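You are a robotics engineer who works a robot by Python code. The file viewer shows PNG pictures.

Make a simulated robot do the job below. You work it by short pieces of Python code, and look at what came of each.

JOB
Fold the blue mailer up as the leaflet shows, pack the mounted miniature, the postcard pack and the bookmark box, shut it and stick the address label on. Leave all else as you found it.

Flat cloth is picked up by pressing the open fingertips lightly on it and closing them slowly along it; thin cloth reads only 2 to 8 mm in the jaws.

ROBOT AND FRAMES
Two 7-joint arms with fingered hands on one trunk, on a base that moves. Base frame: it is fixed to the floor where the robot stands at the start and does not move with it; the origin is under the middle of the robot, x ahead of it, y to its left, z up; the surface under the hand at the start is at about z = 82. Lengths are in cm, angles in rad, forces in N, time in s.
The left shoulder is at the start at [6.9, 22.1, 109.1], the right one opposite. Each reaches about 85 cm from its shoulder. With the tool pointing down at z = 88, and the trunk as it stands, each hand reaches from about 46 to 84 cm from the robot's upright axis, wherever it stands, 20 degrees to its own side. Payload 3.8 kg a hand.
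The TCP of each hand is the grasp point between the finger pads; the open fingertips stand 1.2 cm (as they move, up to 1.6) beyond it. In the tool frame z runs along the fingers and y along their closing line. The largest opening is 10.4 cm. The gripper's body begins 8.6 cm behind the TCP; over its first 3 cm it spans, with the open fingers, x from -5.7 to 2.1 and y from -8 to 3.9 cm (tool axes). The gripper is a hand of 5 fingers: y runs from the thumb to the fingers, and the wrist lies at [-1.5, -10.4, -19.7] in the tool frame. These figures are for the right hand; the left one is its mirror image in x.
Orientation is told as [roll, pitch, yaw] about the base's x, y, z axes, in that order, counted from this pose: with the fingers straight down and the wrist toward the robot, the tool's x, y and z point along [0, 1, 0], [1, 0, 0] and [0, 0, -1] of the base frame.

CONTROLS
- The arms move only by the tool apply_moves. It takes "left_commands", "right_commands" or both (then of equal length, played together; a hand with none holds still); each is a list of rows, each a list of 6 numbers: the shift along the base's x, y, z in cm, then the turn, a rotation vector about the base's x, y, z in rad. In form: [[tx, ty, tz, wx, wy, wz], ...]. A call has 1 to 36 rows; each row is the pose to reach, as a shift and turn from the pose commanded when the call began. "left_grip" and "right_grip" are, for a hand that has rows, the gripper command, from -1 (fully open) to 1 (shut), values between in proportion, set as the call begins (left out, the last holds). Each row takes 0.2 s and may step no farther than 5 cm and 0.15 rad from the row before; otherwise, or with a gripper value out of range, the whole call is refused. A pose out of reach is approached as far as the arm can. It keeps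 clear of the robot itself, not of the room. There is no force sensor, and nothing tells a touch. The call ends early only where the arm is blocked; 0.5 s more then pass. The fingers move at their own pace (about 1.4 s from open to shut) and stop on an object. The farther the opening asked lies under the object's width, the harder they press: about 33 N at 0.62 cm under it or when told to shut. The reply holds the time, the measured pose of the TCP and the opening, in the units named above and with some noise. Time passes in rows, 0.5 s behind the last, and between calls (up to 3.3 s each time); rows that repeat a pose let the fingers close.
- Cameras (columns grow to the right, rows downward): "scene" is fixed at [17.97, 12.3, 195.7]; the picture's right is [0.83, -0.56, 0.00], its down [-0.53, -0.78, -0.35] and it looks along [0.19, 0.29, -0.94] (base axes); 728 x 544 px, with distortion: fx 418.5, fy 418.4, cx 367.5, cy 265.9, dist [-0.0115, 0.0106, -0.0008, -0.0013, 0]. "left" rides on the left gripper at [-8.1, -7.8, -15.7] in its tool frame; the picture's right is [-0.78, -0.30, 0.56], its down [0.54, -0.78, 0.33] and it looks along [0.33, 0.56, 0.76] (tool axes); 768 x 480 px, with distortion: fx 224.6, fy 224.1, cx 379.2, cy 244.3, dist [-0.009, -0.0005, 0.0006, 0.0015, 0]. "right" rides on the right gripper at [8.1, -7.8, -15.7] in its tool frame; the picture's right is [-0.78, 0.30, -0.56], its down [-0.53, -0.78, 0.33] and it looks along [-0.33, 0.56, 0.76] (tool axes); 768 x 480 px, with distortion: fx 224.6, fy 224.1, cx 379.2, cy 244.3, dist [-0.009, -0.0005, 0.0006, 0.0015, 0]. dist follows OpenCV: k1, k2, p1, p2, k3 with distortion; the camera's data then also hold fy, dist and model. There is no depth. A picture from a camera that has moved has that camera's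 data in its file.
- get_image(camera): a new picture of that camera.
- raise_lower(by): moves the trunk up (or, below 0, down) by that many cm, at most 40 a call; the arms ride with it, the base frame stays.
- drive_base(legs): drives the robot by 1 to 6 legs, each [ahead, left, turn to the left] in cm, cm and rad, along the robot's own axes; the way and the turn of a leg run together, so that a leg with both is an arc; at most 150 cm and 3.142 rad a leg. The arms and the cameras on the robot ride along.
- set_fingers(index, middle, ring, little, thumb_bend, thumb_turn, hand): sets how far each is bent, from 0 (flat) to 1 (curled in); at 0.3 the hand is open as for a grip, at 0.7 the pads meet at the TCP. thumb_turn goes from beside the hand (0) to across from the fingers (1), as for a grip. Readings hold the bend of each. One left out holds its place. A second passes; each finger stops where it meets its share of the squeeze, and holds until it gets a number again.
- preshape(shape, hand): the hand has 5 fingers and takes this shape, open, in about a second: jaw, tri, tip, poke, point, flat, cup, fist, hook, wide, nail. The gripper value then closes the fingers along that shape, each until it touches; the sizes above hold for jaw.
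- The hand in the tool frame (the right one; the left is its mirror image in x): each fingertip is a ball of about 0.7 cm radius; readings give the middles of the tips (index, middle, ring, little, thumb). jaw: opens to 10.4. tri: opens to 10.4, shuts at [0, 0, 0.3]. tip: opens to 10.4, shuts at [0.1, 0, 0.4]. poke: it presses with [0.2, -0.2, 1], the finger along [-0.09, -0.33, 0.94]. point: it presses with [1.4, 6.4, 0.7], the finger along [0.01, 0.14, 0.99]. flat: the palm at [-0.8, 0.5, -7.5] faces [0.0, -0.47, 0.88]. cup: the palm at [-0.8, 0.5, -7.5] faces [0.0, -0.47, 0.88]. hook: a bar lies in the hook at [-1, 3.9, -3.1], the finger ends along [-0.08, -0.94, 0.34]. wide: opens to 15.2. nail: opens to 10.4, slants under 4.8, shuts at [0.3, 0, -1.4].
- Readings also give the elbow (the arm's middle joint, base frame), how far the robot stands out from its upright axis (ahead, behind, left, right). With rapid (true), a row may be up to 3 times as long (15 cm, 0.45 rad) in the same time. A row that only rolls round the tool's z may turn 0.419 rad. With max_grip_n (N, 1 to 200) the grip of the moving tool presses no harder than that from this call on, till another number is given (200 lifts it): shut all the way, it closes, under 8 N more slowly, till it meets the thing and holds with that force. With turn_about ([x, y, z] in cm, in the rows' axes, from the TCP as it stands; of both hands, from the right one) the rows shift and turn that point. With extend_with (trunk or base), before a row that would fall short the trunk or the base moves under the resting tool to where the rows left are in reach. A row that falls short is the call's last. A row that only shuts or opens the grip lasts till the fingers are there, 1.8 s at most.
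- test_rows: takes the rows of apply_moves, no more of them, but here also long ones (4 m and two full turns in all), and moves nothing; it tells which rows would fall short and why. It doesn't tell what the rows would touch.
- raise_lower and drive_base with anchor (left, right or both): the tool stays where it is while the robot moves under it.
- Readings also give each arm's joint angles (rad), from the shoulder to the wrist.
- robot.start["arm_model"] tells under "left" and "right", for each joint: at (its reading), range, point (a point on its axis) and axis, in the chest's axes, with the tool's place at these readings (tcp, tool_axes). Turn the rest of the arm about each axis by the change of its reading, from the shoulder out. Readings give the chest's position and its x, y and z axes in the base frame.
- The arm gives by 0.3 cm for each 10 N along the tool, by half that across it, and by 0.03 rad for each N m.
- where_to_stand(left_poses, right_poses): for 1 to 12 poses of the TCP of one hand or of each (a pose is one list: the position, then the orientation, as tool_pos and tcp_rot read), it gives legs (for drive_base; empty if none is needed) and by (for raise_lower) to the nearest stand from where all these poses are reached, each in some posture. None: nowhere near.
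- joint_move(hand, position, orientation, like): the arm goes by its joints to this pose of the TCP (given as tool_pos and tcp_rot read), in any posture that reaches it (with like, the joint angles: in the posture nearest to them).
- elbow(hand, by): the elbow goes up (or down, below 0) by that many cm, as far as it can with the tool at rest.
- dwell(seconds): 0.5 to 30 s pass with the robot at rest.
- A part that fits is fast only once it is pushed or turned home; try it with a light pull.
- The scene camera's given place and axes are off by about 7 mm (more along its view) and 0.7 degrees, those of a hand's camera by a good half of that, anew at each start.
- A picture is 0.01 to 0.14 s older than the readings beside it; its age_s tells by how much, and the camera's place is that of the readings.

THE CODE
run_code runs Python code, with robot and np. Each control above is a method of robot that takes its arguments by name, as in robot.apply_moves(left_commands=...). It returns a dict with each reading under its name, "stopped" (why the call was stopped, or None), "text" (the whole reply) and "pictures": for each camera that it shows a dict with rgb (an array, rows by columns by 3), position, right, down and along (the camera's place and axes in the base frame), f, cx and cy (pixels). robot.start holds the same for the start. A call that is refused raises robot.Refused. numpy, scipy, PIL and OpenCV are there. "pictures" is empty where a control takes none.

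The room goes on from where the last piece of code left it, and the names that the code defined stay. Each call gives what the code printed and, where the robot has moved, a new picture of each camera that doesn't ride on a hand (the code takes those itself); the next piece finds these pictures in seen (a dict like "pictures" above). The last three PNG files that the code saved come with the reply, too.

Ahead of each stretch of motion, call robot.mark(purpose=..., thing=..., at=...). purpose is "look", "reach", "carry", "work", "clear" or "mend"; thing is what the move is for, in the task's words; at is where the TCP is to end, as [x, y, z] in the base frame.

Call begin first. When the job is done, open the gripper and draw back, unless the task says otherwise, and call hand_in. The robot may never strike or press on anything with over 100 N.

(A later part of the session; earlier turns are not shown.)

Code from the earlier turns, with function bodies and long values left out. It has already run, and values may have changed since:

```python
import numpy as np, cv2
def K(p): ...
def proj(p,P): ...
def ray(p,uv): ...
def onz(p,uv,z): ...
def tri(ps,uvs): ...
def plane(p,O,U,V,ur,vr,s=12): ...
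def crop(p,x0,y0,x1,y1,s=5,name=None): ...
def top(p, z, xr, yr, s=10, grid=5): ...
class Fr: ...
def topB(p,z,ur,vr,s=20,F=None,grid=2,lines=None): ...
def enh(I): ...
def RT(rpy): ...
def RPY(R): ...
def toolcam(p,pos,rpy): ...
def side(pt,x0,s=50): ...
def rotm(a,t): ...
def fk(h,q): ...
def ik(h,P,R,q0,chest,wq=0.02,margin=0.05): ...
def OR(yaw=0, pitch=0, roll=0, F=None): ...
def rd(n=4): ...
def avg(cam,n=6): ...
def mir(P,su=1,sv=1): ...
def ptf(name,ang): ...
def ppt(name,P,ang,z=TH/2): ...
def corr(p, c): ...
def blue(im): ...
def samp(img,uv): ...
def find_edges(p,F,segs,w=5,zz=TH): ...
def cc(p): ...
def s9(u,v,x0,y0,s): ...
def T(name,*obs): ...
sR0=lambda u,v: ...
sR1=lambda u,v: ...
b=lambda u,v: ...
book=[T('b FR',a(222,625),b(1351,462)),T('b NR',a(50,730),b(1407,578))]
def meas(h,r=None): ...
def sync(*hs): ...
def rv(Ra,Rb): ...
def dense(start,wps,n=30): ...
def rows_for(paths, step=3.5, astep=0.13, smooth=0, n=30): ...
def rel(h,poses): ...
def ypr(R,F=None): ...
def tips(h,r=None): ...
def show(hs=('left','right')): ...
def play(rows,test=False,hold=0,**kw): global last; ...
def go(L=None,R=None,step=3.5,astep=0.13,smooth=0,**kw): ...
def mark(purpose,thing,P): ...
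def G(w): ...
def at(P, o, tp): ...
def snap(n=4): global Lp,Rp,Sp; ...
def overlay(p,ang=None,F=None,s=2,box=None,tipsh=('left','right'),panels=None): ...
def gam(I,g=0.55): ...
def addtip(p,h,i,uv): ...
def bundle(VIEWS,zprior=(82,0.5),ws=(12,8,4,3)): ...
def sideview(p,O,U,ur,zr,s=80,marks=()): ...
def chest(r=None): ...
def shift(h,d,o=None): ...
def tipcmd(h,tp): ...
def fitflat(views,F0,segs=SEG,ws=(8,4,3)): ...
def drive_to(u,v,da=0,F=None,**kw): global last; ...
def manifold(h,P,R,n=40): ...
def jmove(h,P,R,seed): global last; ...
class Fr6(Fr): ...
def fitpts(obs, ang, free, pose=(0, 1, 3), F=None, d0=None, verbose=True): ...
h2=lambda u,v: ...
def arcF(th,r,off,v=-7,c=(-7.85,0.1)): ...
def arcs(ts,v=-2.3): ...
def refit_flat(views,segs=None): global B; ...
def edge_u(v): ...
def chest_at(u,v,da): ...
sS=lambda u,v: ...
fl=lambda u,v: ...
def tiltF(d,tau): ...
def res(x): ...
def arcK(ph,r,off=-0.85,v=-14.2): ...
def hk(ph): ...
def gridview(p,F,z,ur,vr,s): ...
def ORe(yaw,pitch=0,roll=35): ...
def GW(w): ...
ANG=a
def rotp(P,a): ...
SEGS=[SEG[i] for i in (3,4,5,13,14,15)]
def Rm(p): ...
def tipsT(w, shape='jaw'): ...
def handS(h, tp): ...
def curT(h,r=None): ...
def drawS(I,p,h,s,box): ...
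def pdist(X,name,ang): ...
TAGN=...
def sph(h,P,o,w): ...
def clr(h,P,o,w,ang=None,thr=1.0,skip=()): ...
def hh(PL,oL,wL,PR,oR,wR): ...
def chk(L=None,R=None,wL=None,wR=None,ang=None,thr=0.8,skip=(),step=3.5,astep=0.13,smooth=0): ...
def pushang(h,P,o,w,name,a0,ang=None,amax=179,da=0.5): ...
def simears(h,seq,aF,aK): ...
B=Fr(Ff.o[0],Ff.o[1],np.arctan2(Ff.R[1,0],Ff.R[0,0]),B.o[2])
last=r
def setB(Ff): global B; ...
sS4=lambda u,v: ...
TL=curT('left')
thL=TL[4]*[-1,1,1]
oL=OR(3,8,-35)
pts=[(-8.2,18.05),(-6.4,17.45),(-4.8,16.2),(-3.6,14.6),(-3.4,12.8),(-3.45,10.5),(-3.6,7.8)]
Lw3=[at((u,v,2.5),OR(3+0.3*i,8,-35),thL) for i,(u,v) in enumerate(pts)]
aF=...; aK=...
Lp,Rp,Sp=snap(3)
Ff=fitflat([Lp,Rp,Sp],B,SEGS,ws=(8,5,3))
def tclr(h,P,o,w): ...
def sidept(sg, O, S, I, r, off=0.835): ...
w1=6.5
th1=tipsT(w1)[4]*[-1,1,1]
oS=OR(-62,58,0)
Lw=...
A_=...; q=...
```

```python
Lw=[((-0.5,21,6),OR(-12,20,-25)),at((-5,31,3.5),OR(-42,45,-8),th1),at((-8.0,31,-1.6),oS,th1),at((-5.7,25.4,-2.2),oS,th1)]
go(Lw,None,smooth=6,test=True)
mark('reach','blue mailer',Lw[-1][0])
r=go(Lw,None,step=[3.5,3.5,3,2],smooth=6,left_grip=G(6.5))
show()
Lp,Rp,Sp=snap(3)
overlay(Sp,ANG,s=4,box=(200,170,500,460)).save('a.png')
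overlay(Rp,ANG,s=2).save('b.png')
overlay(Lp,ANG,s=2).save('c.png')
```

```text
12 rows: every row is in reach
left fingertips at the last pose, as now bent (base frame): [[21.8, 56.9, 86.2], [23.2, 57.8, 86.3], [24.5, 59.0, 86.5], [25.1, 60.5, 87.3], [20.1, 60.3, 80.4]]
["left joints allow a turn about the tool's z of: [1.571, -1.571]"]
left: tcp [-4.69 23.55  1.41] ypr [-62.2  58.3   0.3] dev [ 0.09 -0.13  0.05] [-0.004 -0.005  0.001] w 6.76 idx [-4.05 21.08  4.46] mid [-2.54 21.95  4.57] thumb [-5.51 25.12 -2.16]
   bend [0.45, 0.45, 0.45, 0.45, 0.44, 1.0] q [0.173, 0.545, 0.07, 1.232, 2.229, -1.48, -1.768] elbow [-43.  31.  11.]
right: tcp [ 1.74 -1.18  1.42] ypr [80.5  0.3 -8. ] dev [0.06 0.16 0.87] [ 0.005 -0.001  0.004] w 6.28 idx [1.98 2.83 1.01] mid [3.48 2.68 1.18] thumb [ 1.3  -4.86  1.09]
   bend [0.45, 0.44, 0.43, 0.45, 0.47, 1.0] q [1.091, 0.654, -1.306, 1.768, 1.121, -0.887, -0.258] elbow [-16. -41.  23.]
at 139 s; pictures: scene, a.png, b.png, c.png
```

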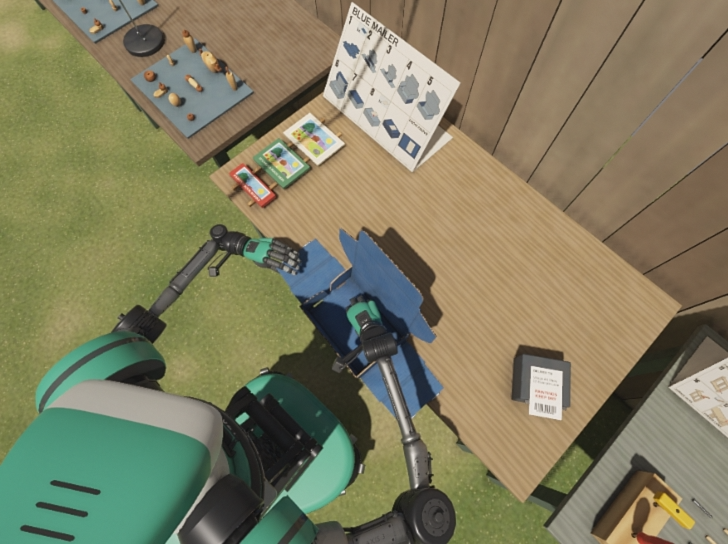

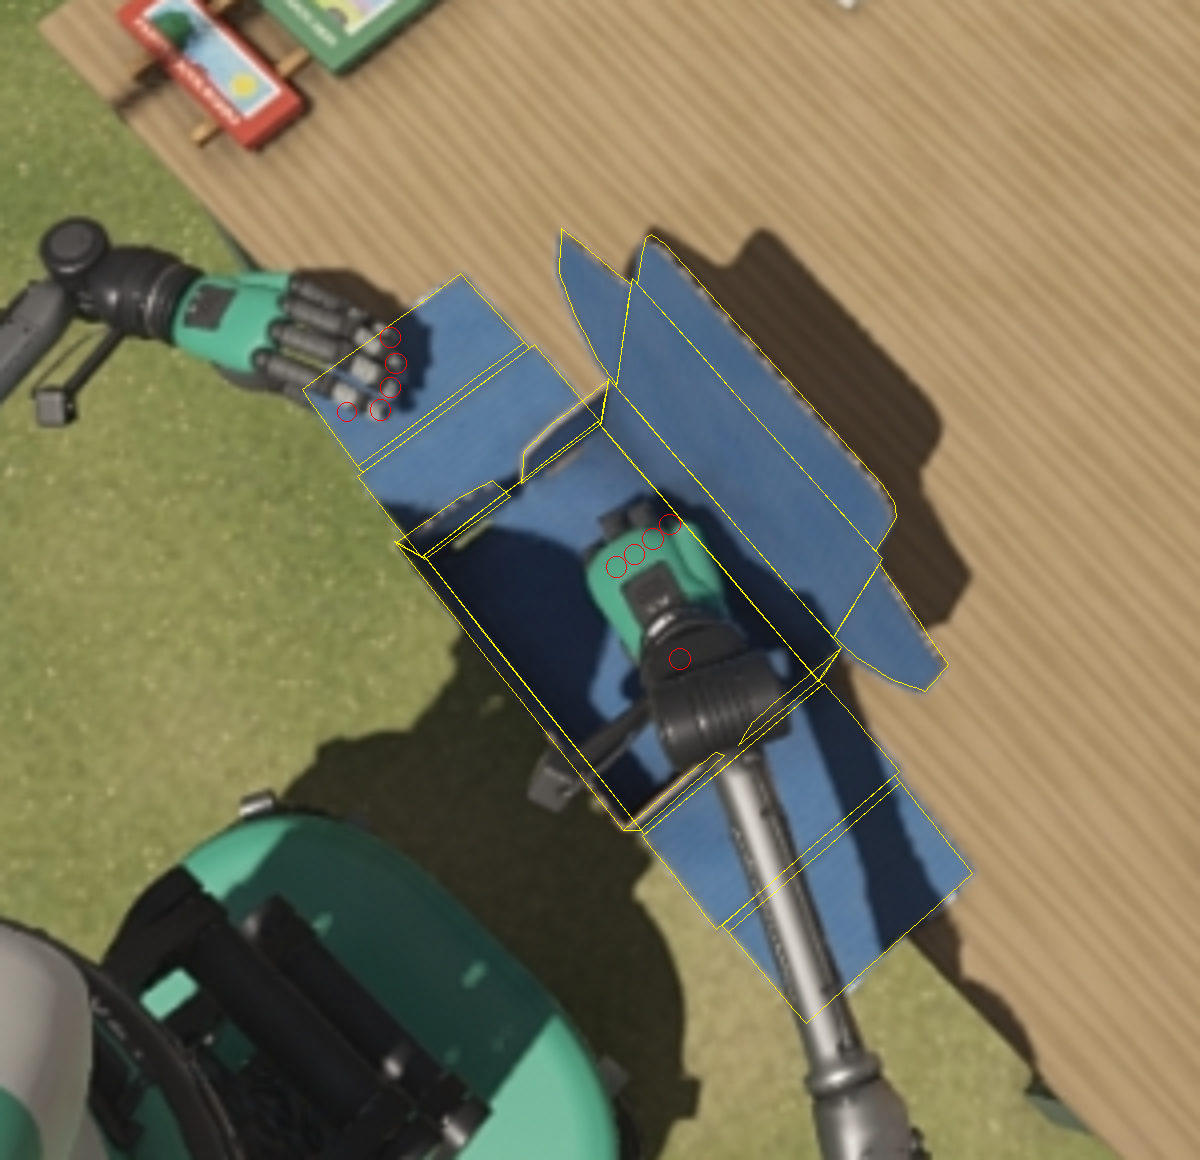

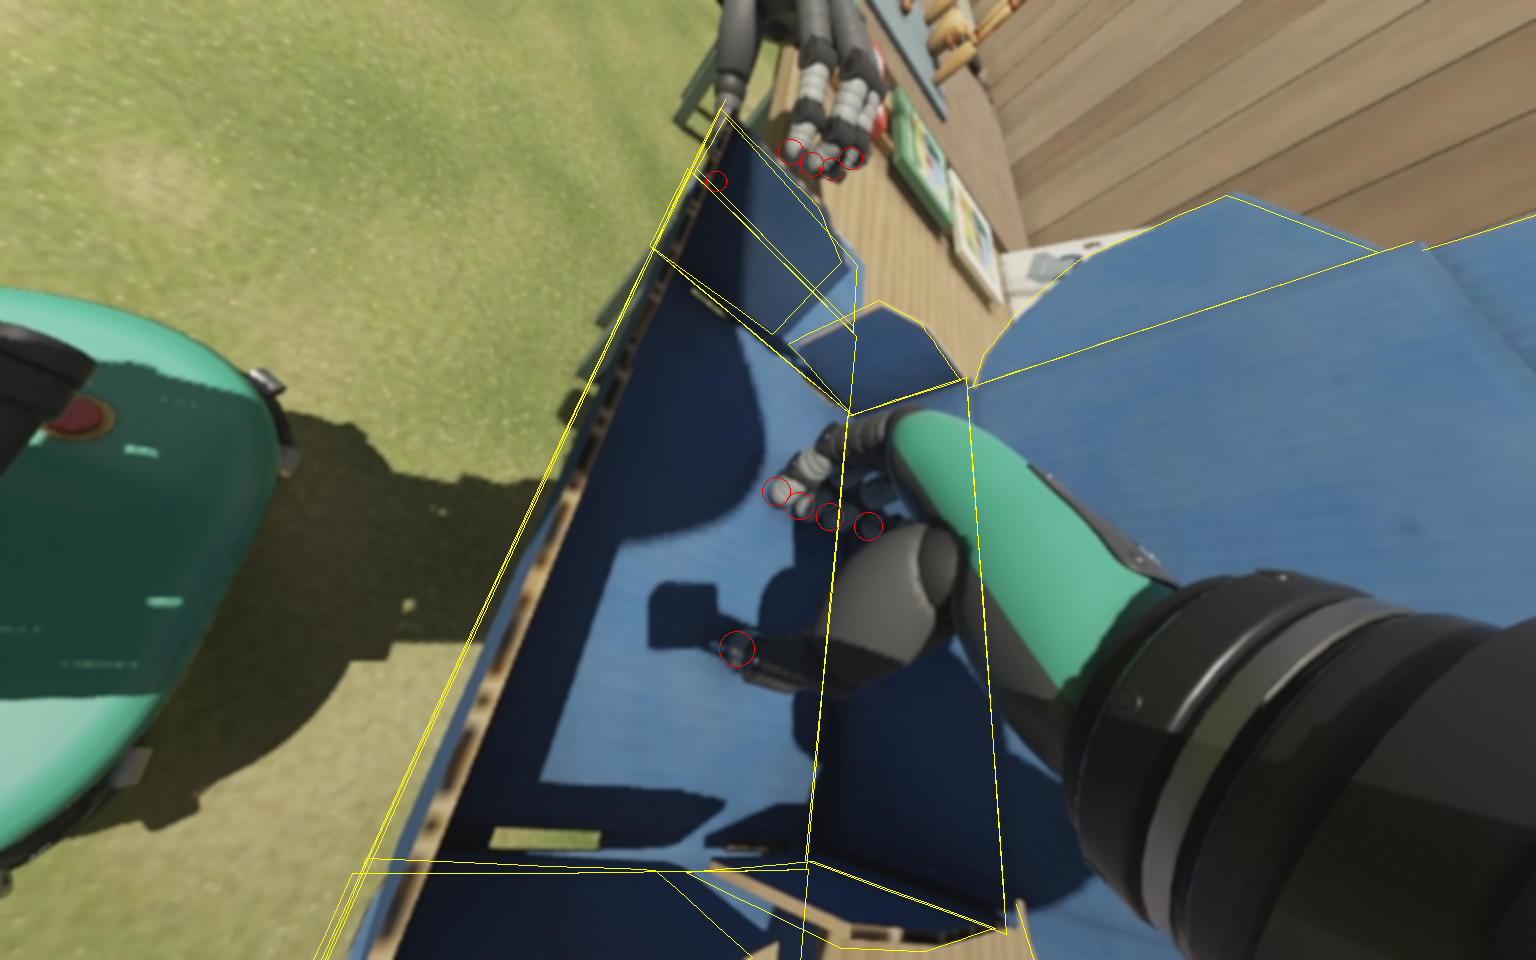

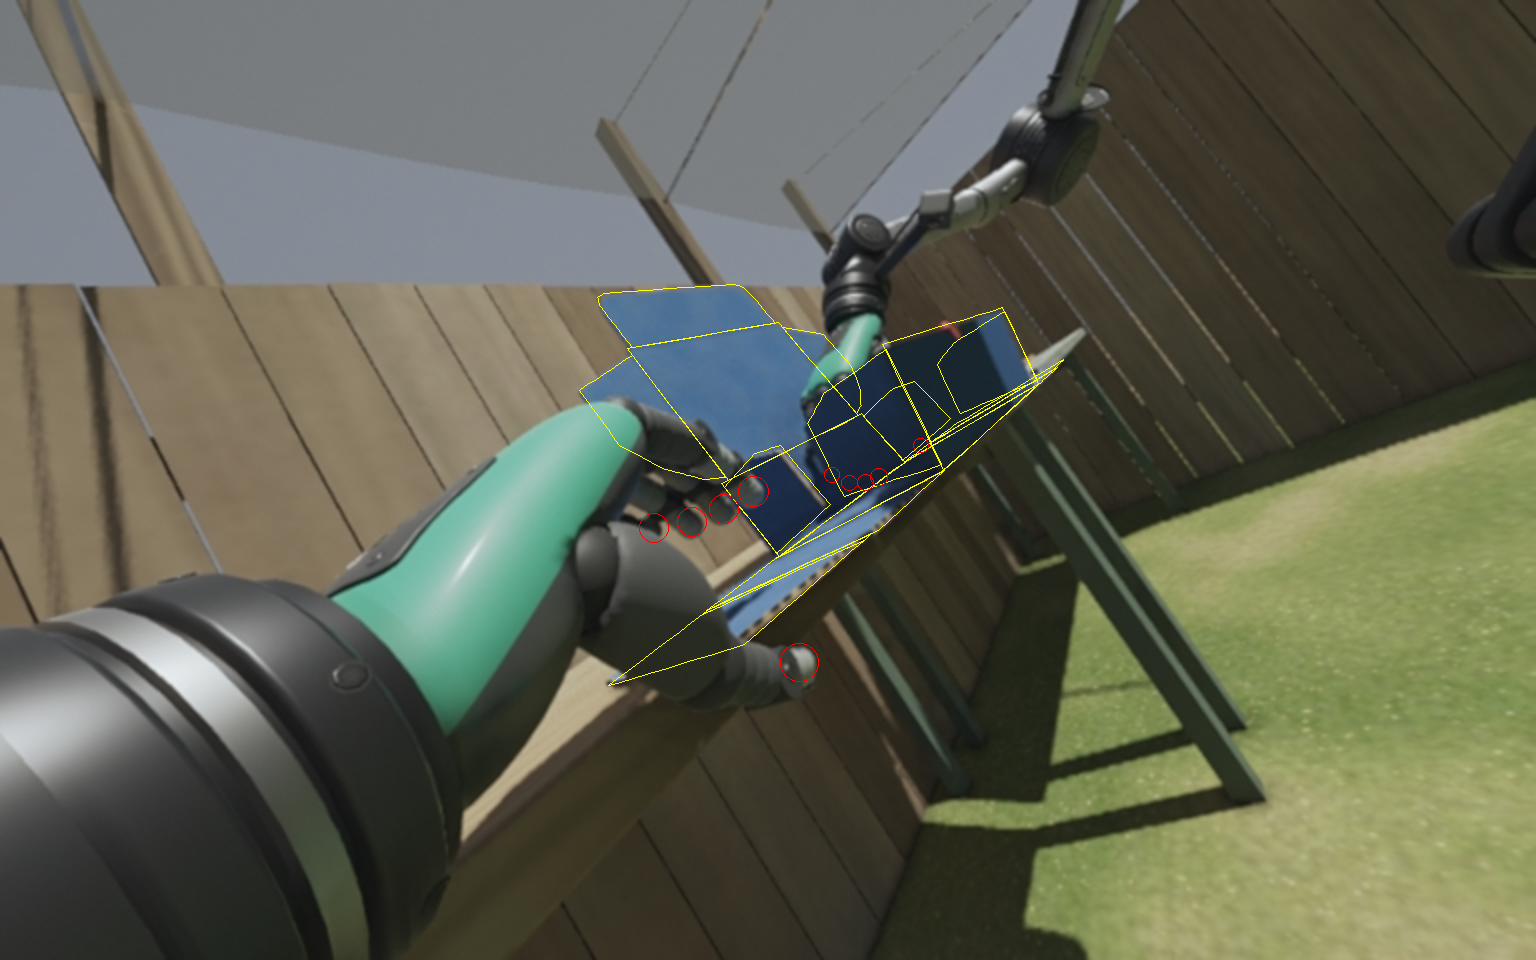

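```python
th1=curT('left')[4]*[-1,1,1]
Lw=[at((-5.4,25.2,0.3),oS,th1),at((-5.0,24.8,2.5),oS,th1),at((-4.6,24.0,5.0),oS,th1)]
mark('work','blue mailer',Lw[-1][0])
r=go(Lw,None,step=1.5,smooth=6)
show()
Lp,Rp,Sp=snap(3)
A_=dict(ANG,Ol=20,Sl=8,Il=8)
overlay(Sp,A_,s=4,box=(200,170,500,460)).save('a.png')
overlay(Lp,A_,s=3,box=(200,100,600,400)).save('c.png')
```

```text
["left joints allow a turn about the tool's z of: [1.745, -1.571]"]
left: tcp [-3.75 22.39  8.72] ypr [-62.1  58.2   0.2] dev [ 0.02 -0.02  0.16] [-0.001 -0.003  0.001] w 6.5 idx [-3.11 19.91 11.76] mid [-1.6  20.78 11.87] thumb [-4.88 24.11  5.05]
   bend [0.45, 0.45, 0.45, 0.45, 0.47, 0.99] q [0.136, 0.595, 0.103, 1.478, 2.248, -1.363, -1.578] elbow [-44.  32.  12.]
right: tcp [ 1.74 -1.18  1.42] ypr [80.5  0.4 -8.1] dev [0.06 0.16 0.87] [ 0.007 -0.004  0.004] w 6.28 idx [1.98 2.83 1.01] mid [3.48 2.68 1.19] thumb [ 1.3  -4.86  1.09]
   bend [0.45, 0.44, 0.43, 0.45, 0.47, 1.0] q [1.089, 0.654, -1.306, 1.768, 1.121, -0.885, -0.258] elbow [-16. -41.  23.]
at 140 s; pictures: scene, a.png, c.png
```

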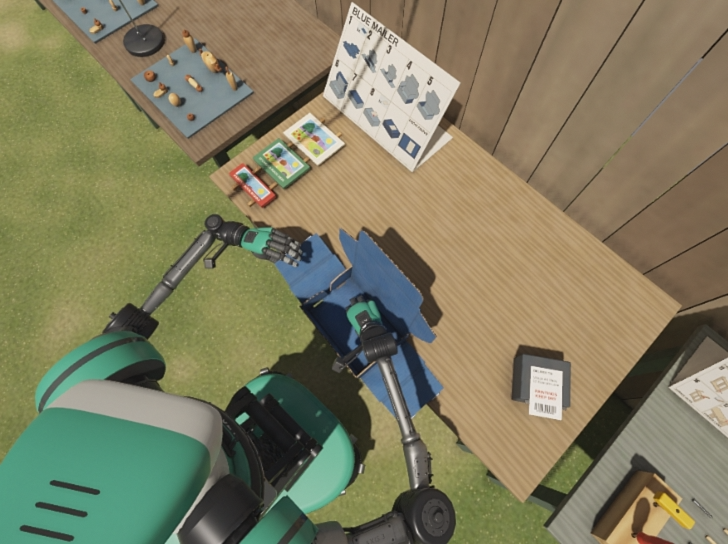

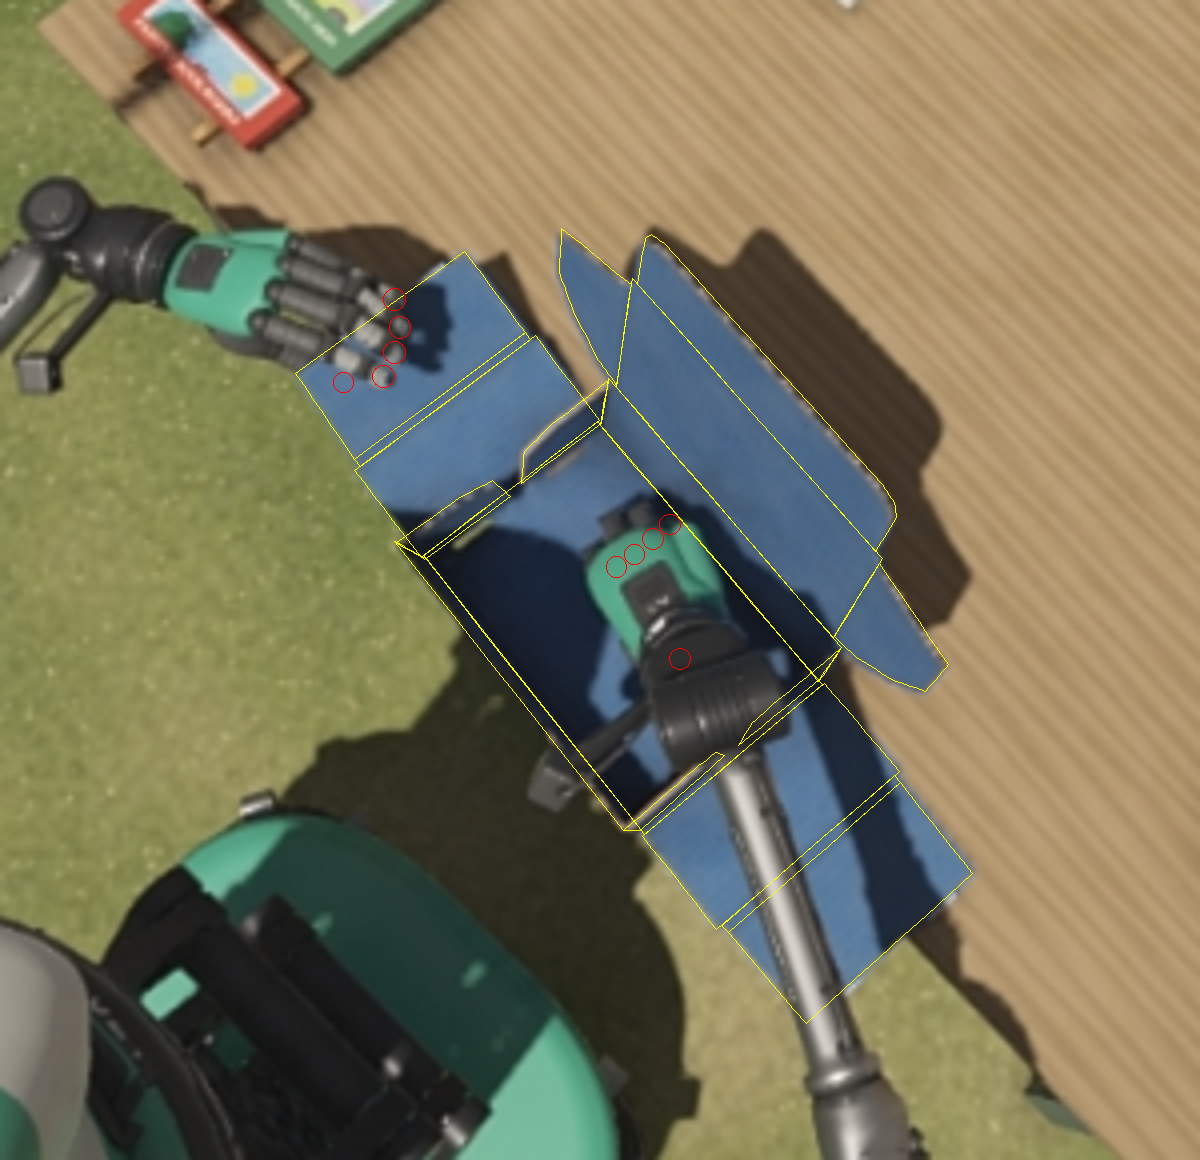

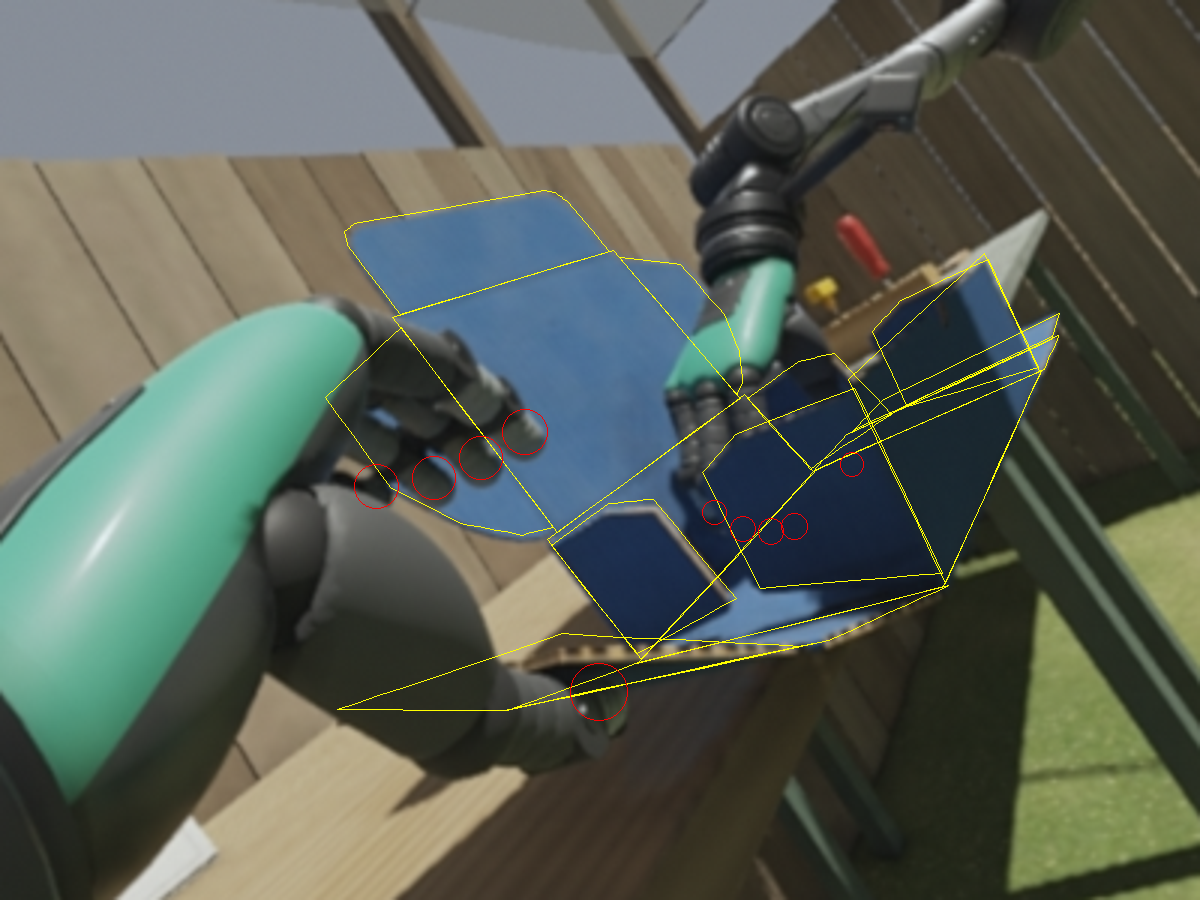

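```python
Lw=[]
for O,g,u in [(30,17,-4.2),(45,22,-3.6),(60,26,-3),(75,30,-2.5),(90,34,-2.2),(90,46,-2.2)]:
    v,z=sidept(1,O,g/2,g/2,4.7); Lw.append(at((u,v,z),oS,th1))
print(hh(*Lw[-1],curT('left'),*shift('right',[0,0,0]),curT('right')),clr('left',*Lw[-1],curT('left'),dict(ANG,Ol=90,Sl=23,Il=23),2))
mark('work','blue mailer',Lw[-1][0])
r=go(Lw,None,step=1.8,smooth=6)
show()
Lp,Rp,Sp=snap(3)
A_=dict(ANG,Ol=90,Sl=23,Il=23)
overlay(Sp,A_,s=4,box=(200,170,500,460)).save('a.png')
overlay(Rp,A_,s=2).save('b.png')
overlay(Lp,A_,s=2).save('c.png')
```

```text
(np.float64(7.3), 'THUMBtip', 'palm') ['Il:THUMBtip 0.02']
["left joints allow a turn about the tool's z of: [2.443, -0.698]"]
left: tcp [-1.46  7.77 15.77] ypr [-62.   58.1   0.3] dev [-0.09  0.19  0.14] [-0.    -0.004  0.005] w 6.54 idx [-0.8   5.28 18.81] mid [ 0.7   6.16 18.92] thumb [-2.28  9.43 12.23]
   bend [0.45, 0.45, 0.45, 0.45, 0.45, 1.0] q [0.166, 0.539, -0.113, 1.88, 2.058, -0.963, -1.309] elbow [-43.  30.  11.]
right: tcp [ 1.74 -1.17  1.42] ypr [80.5  0.4 -8.1] dev [0.06 0.17 0.87] [ 0.007 -0.004  0.004] w 6.29 idx [1.98 2.84 1.01] mid [3.49 2.69 1.19] thumb [ 1.3  -4.85  1.09]
   bend [0.45, 0.44, 0.43, 0.45, 0.47, 1.0] q [1.089, 0.656, -1.306, 1.768, 1.121, -0.885, -0.258] elbow [-16. -41.  23.]
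at 143 s; pictures: scene, a.png, b.png, c.png
```

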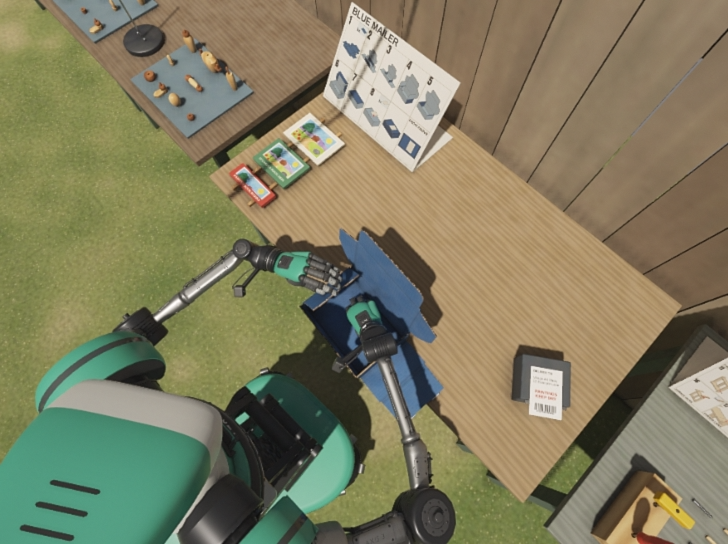

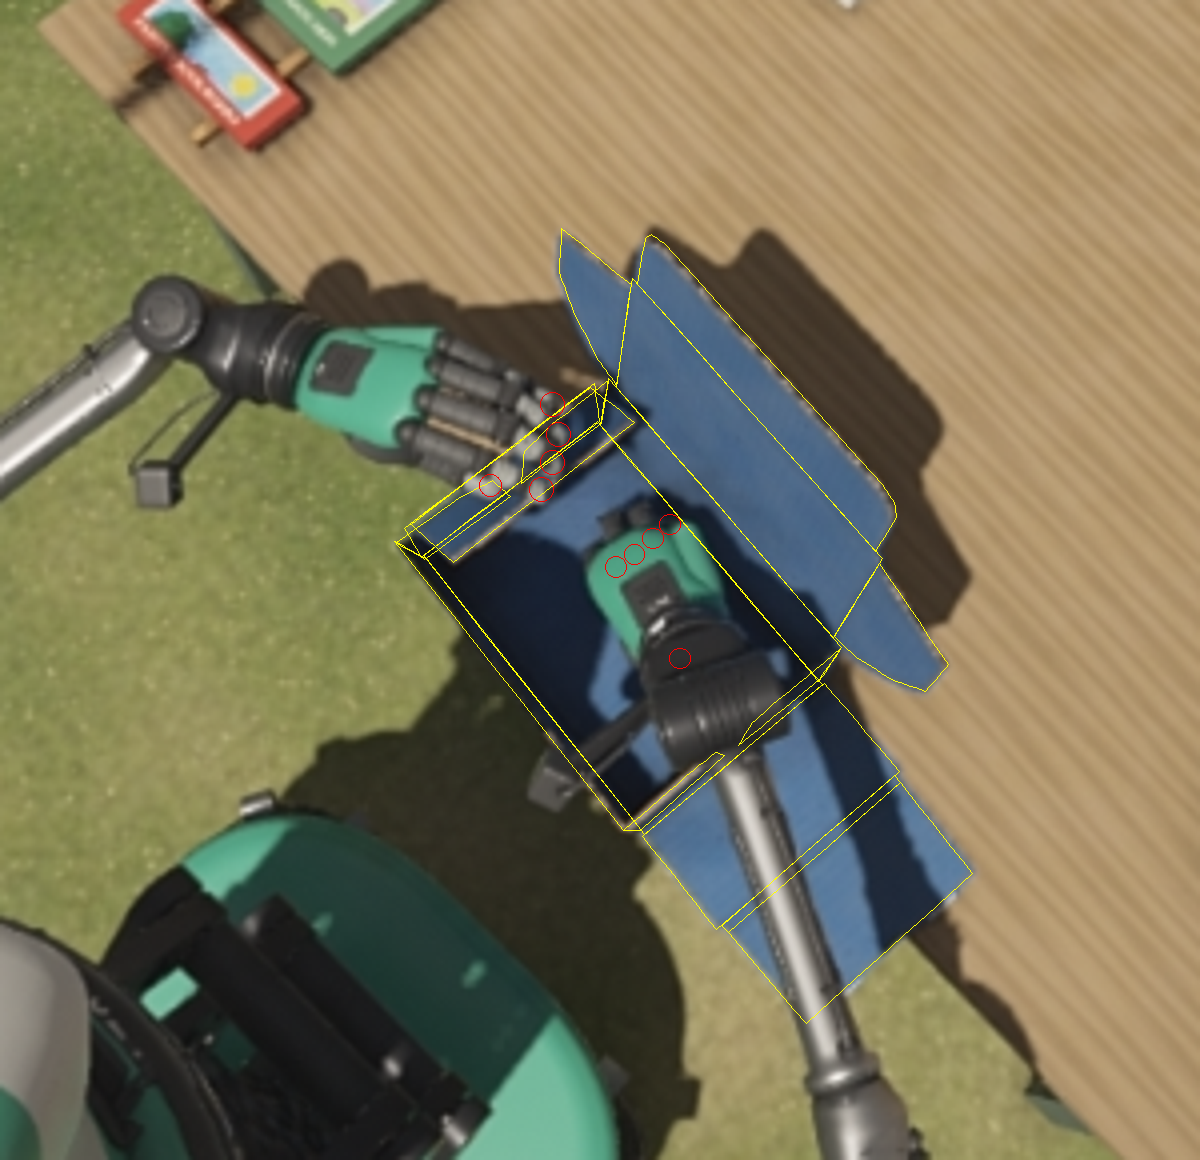

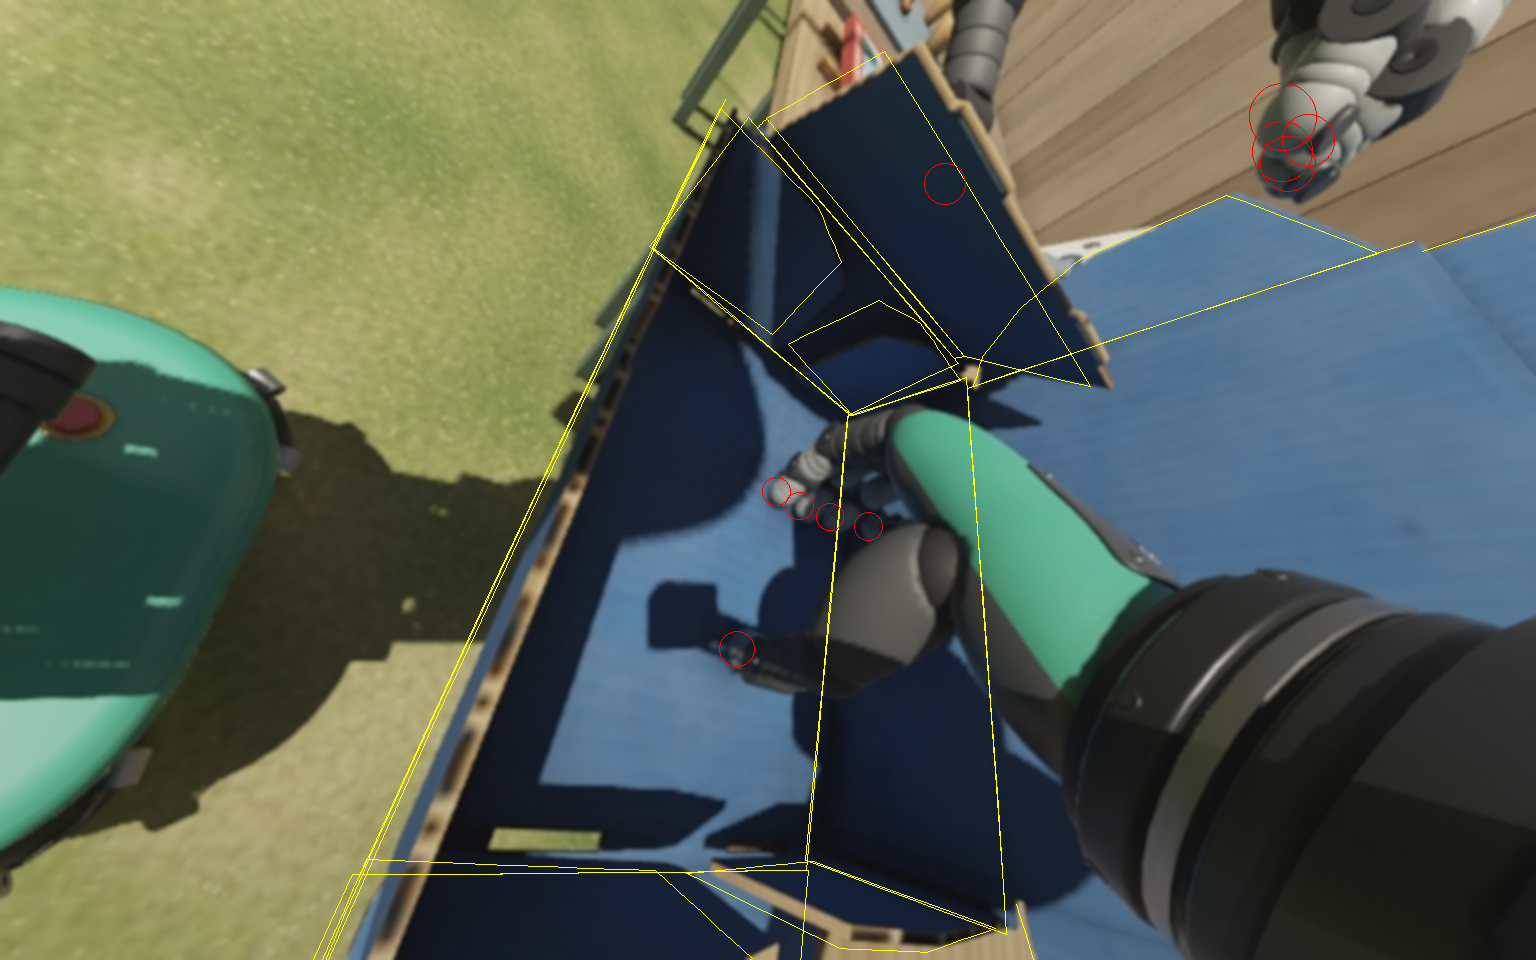

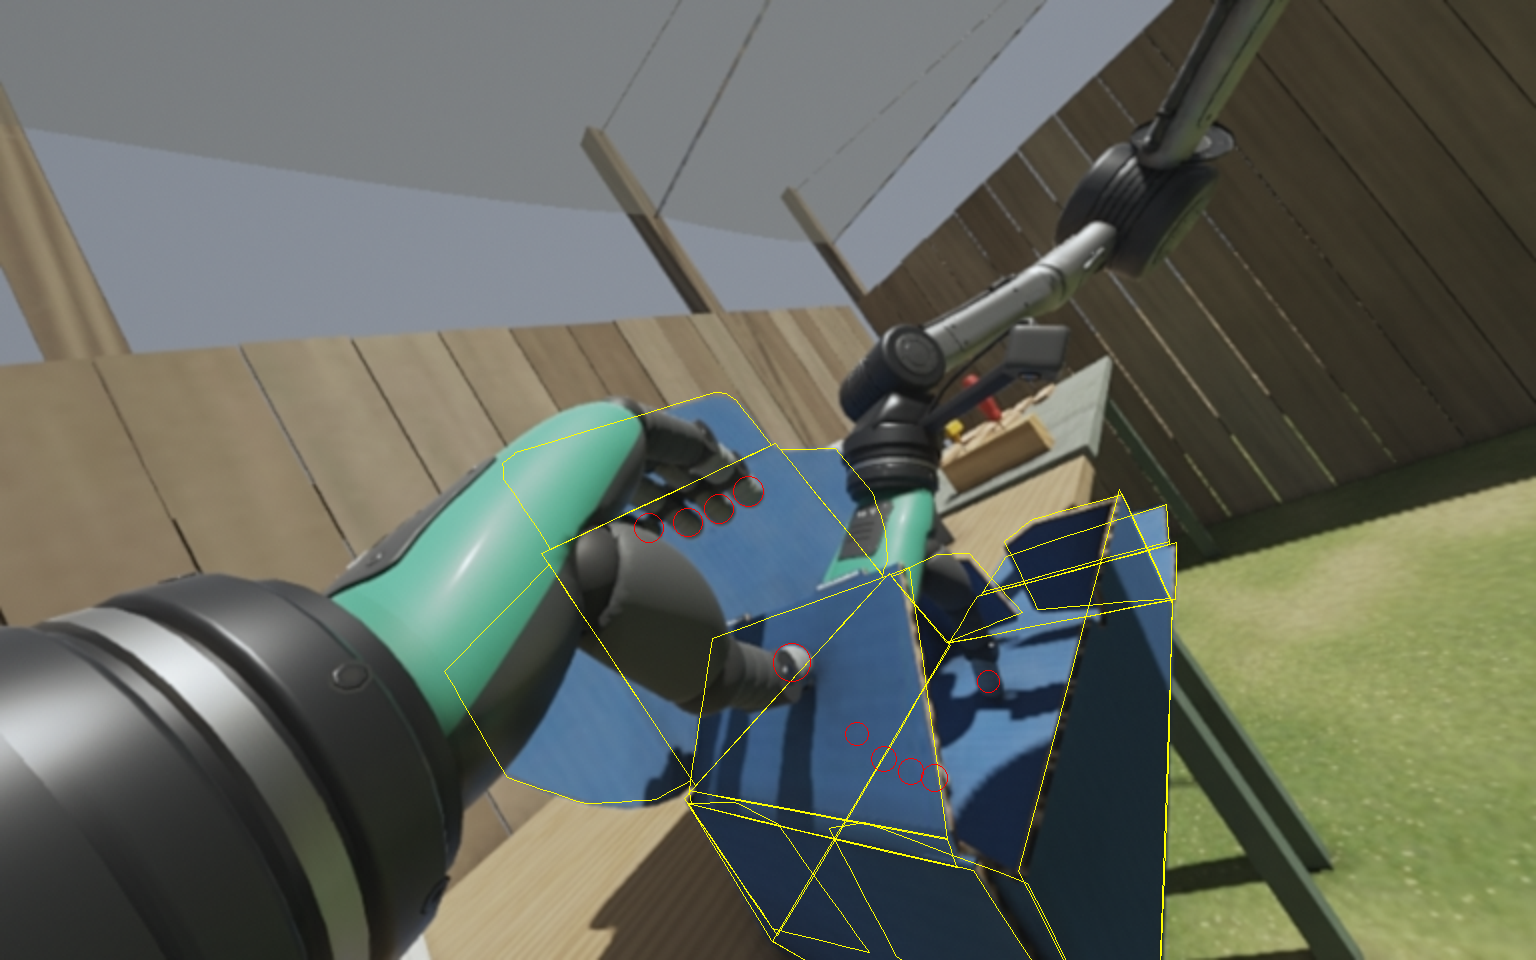

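```python
w2=7.2; T2=tipsT(w2); md2=T2[1]*[-1,1,1]
PINR=(np.array([1.9,-4.3,1.35]),OR(86,0,-6))
print(clr('right',*PINR,6.5,dict(ANG,Ol=90,Sl=45,Il=45),1.5))
ST2=[(52,0,58,-80,5.6),(70,15,55,-84,5.6),(90,34,50,-88,5.6),(90,65,38,-90,5.5),(90,90,25,-90,5.4),(90,120,12,-90,5.3),(90,150,3,-90,5.2),(90,180,0,-90,5.1)]
q=last['left_joint angles']
for O,g,pit,yw,rr in ST2:
    v,z=sidept(1,O,g/2,g/2,rr); P,o=at((1.6,v,z),OR(yw,pit,0),md2)
    A_=dict(ANG,Ol=O,Sl=g/2,Il=g/2); q,e,pts=ik('left',B.w(P),o,q,chest())
    X,r_,tg=sph('right',*PINR,6.5)
    print(O,g,np.round([v,z],1),clr('left',P,o,w2,A_,0.8),hh(P,o,w2,*PINR,6.5),'R-wall',round((pdist(X,'Il',A_)-r_).min(),1),np.round(q,2),round(e,2),np.round(B.l(pts[5]),0))
```

```text
['base:IDXtip 0.07', 'K:LITtip 1.19', 'z:IDXtip 0.35']
52 0 [21.4 10.4] ['Il:idx -0.58'] (np.float64(19.2), 'IDXtip', 'idx') R-wall 15.2 [ 0.7   0.52 -0.14  0.78  2.14 -1.83 -1.72] 0.0 [-2. 46.  9.]
70 15 [16.2 13.3] ['Il:IDXtip -0.12'] (np.float64(15.7), 'IDXtip', 'idx') R-wall 13.1 [ 0.64  0.51 -0.16  1.04  2.13 -1.73 -1.57] 0.0 [-1. 41. 13.]
90 34 [ 9.6 13.3] ['Il:MIDtip -0.00'] (np.float64(10.2), 'IDXtip', 'idx') R-wall 9.2 [ 0.63  0.47 -0.25  1.2   2.05 -1.64 -1.49] 0.0 [ 1. 34. 15.]
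90 65 [ 7.2 11.2] ['Il:MIDtip 0.00'] (np.float64(7.1), 'MIDtip', 'idx') R-wall 5.3 [ 0.7   0.53 -0.42  1.29  1.97 -1.55 -1.44] 0.0 [ 2. 31. 18.]
90 90 [6.4 8.9] ['Il:MIDtip -0.00'] (np.float64(5.0), 'MIDtip', 'idx') R-wall 3.1 [ 0.77  0.62 -0.59  1.39  1.87 -1.46 -1.34] 0.0 [ 2. 28. 21.]
90 120 [6.7 6. ] ['Il:MIDtip -0.00'] (np.float64(4.1), 'mid', 'idx') R-wall 3.3 [ 0.89  0.69 -0.79  1.46  1.77 -1.38 -1.25] 0.0 [ 2. 25. 23.]
90 150 [8.3 3.7] ['Il:MIDtip 0.00'] (np.float64(4.8), 'mid', 'idx') R-wall 6.4 [ 0.98  0.73 -0.94  1.48  1.7  -1.35 -1.2 ] 0.0 [ 2. 24. 23.]
90 180 [10.7  2.5] ['Fel:IDXtip 0.07', 'Kel:MIDtip 0.07', 'Ol:mid 0.37', 'Sl:mid 0.06', 'Il:LITtip -0.05'] (np.float64(7.0), 'mid', 'idx') R-wall 9.5 [ 1.    0.76 -0.97  1.46  1.69 -1.36 -1.23] 0.0 [ 2. 25. 23.]
at 143 s; pictures: none, as the robot has not moved
```

```python
Lw=[]
for O,g in [(78,22),(62,8)]:
    v,z=sidept(1,O,g/2,g/2,4.7); Lw.append(at((-2.0,v,z),oS,th1))
v,z=sidept(1,46,0,0,5.0); Lw.append(at((-1.8,v,z),oS,th1))
mark('clear','blue mailer',Lw[-1][0])
r=go(Lw,None,step=2.5,smooth=6)
Lw=[at((0.8,23.5,15),OR(-68,57,0),md2),at((1.4,25.3,12),OR(-73,56,0),md2),at((1.6,25,10.3),OR(-75,56,0),md2)]
Rw=[((1.8,-2,2.3),OR(82,0,-7)),((1.9,-4.3,2.0),OR(86,0,-6)),((1.9,-4.3,0.5),OR(86,0,-6))]
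chk(Lw,Rw,wL=7.2,wR=6.6,ang=dict(ANG,Ol=54),smooth=6,step=[3,2,1])
Lp,Rp,Sp=snap(3)
A_=dict(ANG,Ol=52,Sl=0,Il=0)
overlay(Sp,A_,s=4,box=(200,170,500,460)).save('a.png')
overlay(Lp,A_,s=2).save('c.png')
```

```text
["left joints allow a turn about the tool's z of: [1.92, -1.222]"]
 0 L[-1.1 23.  12.1]  []  R[ 1.7 -1.7  1.4]  ['base:IDXtip 0.13', 'z:IDXtip 0.42']   
 1 L[-1.2 25.5 11.4]  []  R[ 1.8 -2.1  2.2]  []   
 2 L[-0.8 26.6 10.1]  []  R[ 1.9 -3.2  2.1]  []   
 3 L[-0.5 27.5  8.7]  []  R[ 1.9 -4.2  1.9]  ['base:IDXtip 0.64']   
 4 L[-0.3 27.5  7.8]  []  R[ 1.9 -4.3  1.3]  ['base:IDXtip -0.02', 'z:IDXtip 0.27']   
 5 L[-0.2 27.4  7. ]  []  R[ 1.9 -4.3  0.5]  ['base:IDXtip -0.78', 'z:IDXtip -0.50']   
left [ 0.67  0.55 -0.03  0.78  2.07 -1.82 -1.71]
right [ 1.02  0.7  -1.22  1.73  1.29 -0.93 -0.52]
at 144 s; pictures: scene, a.png, c.png
```

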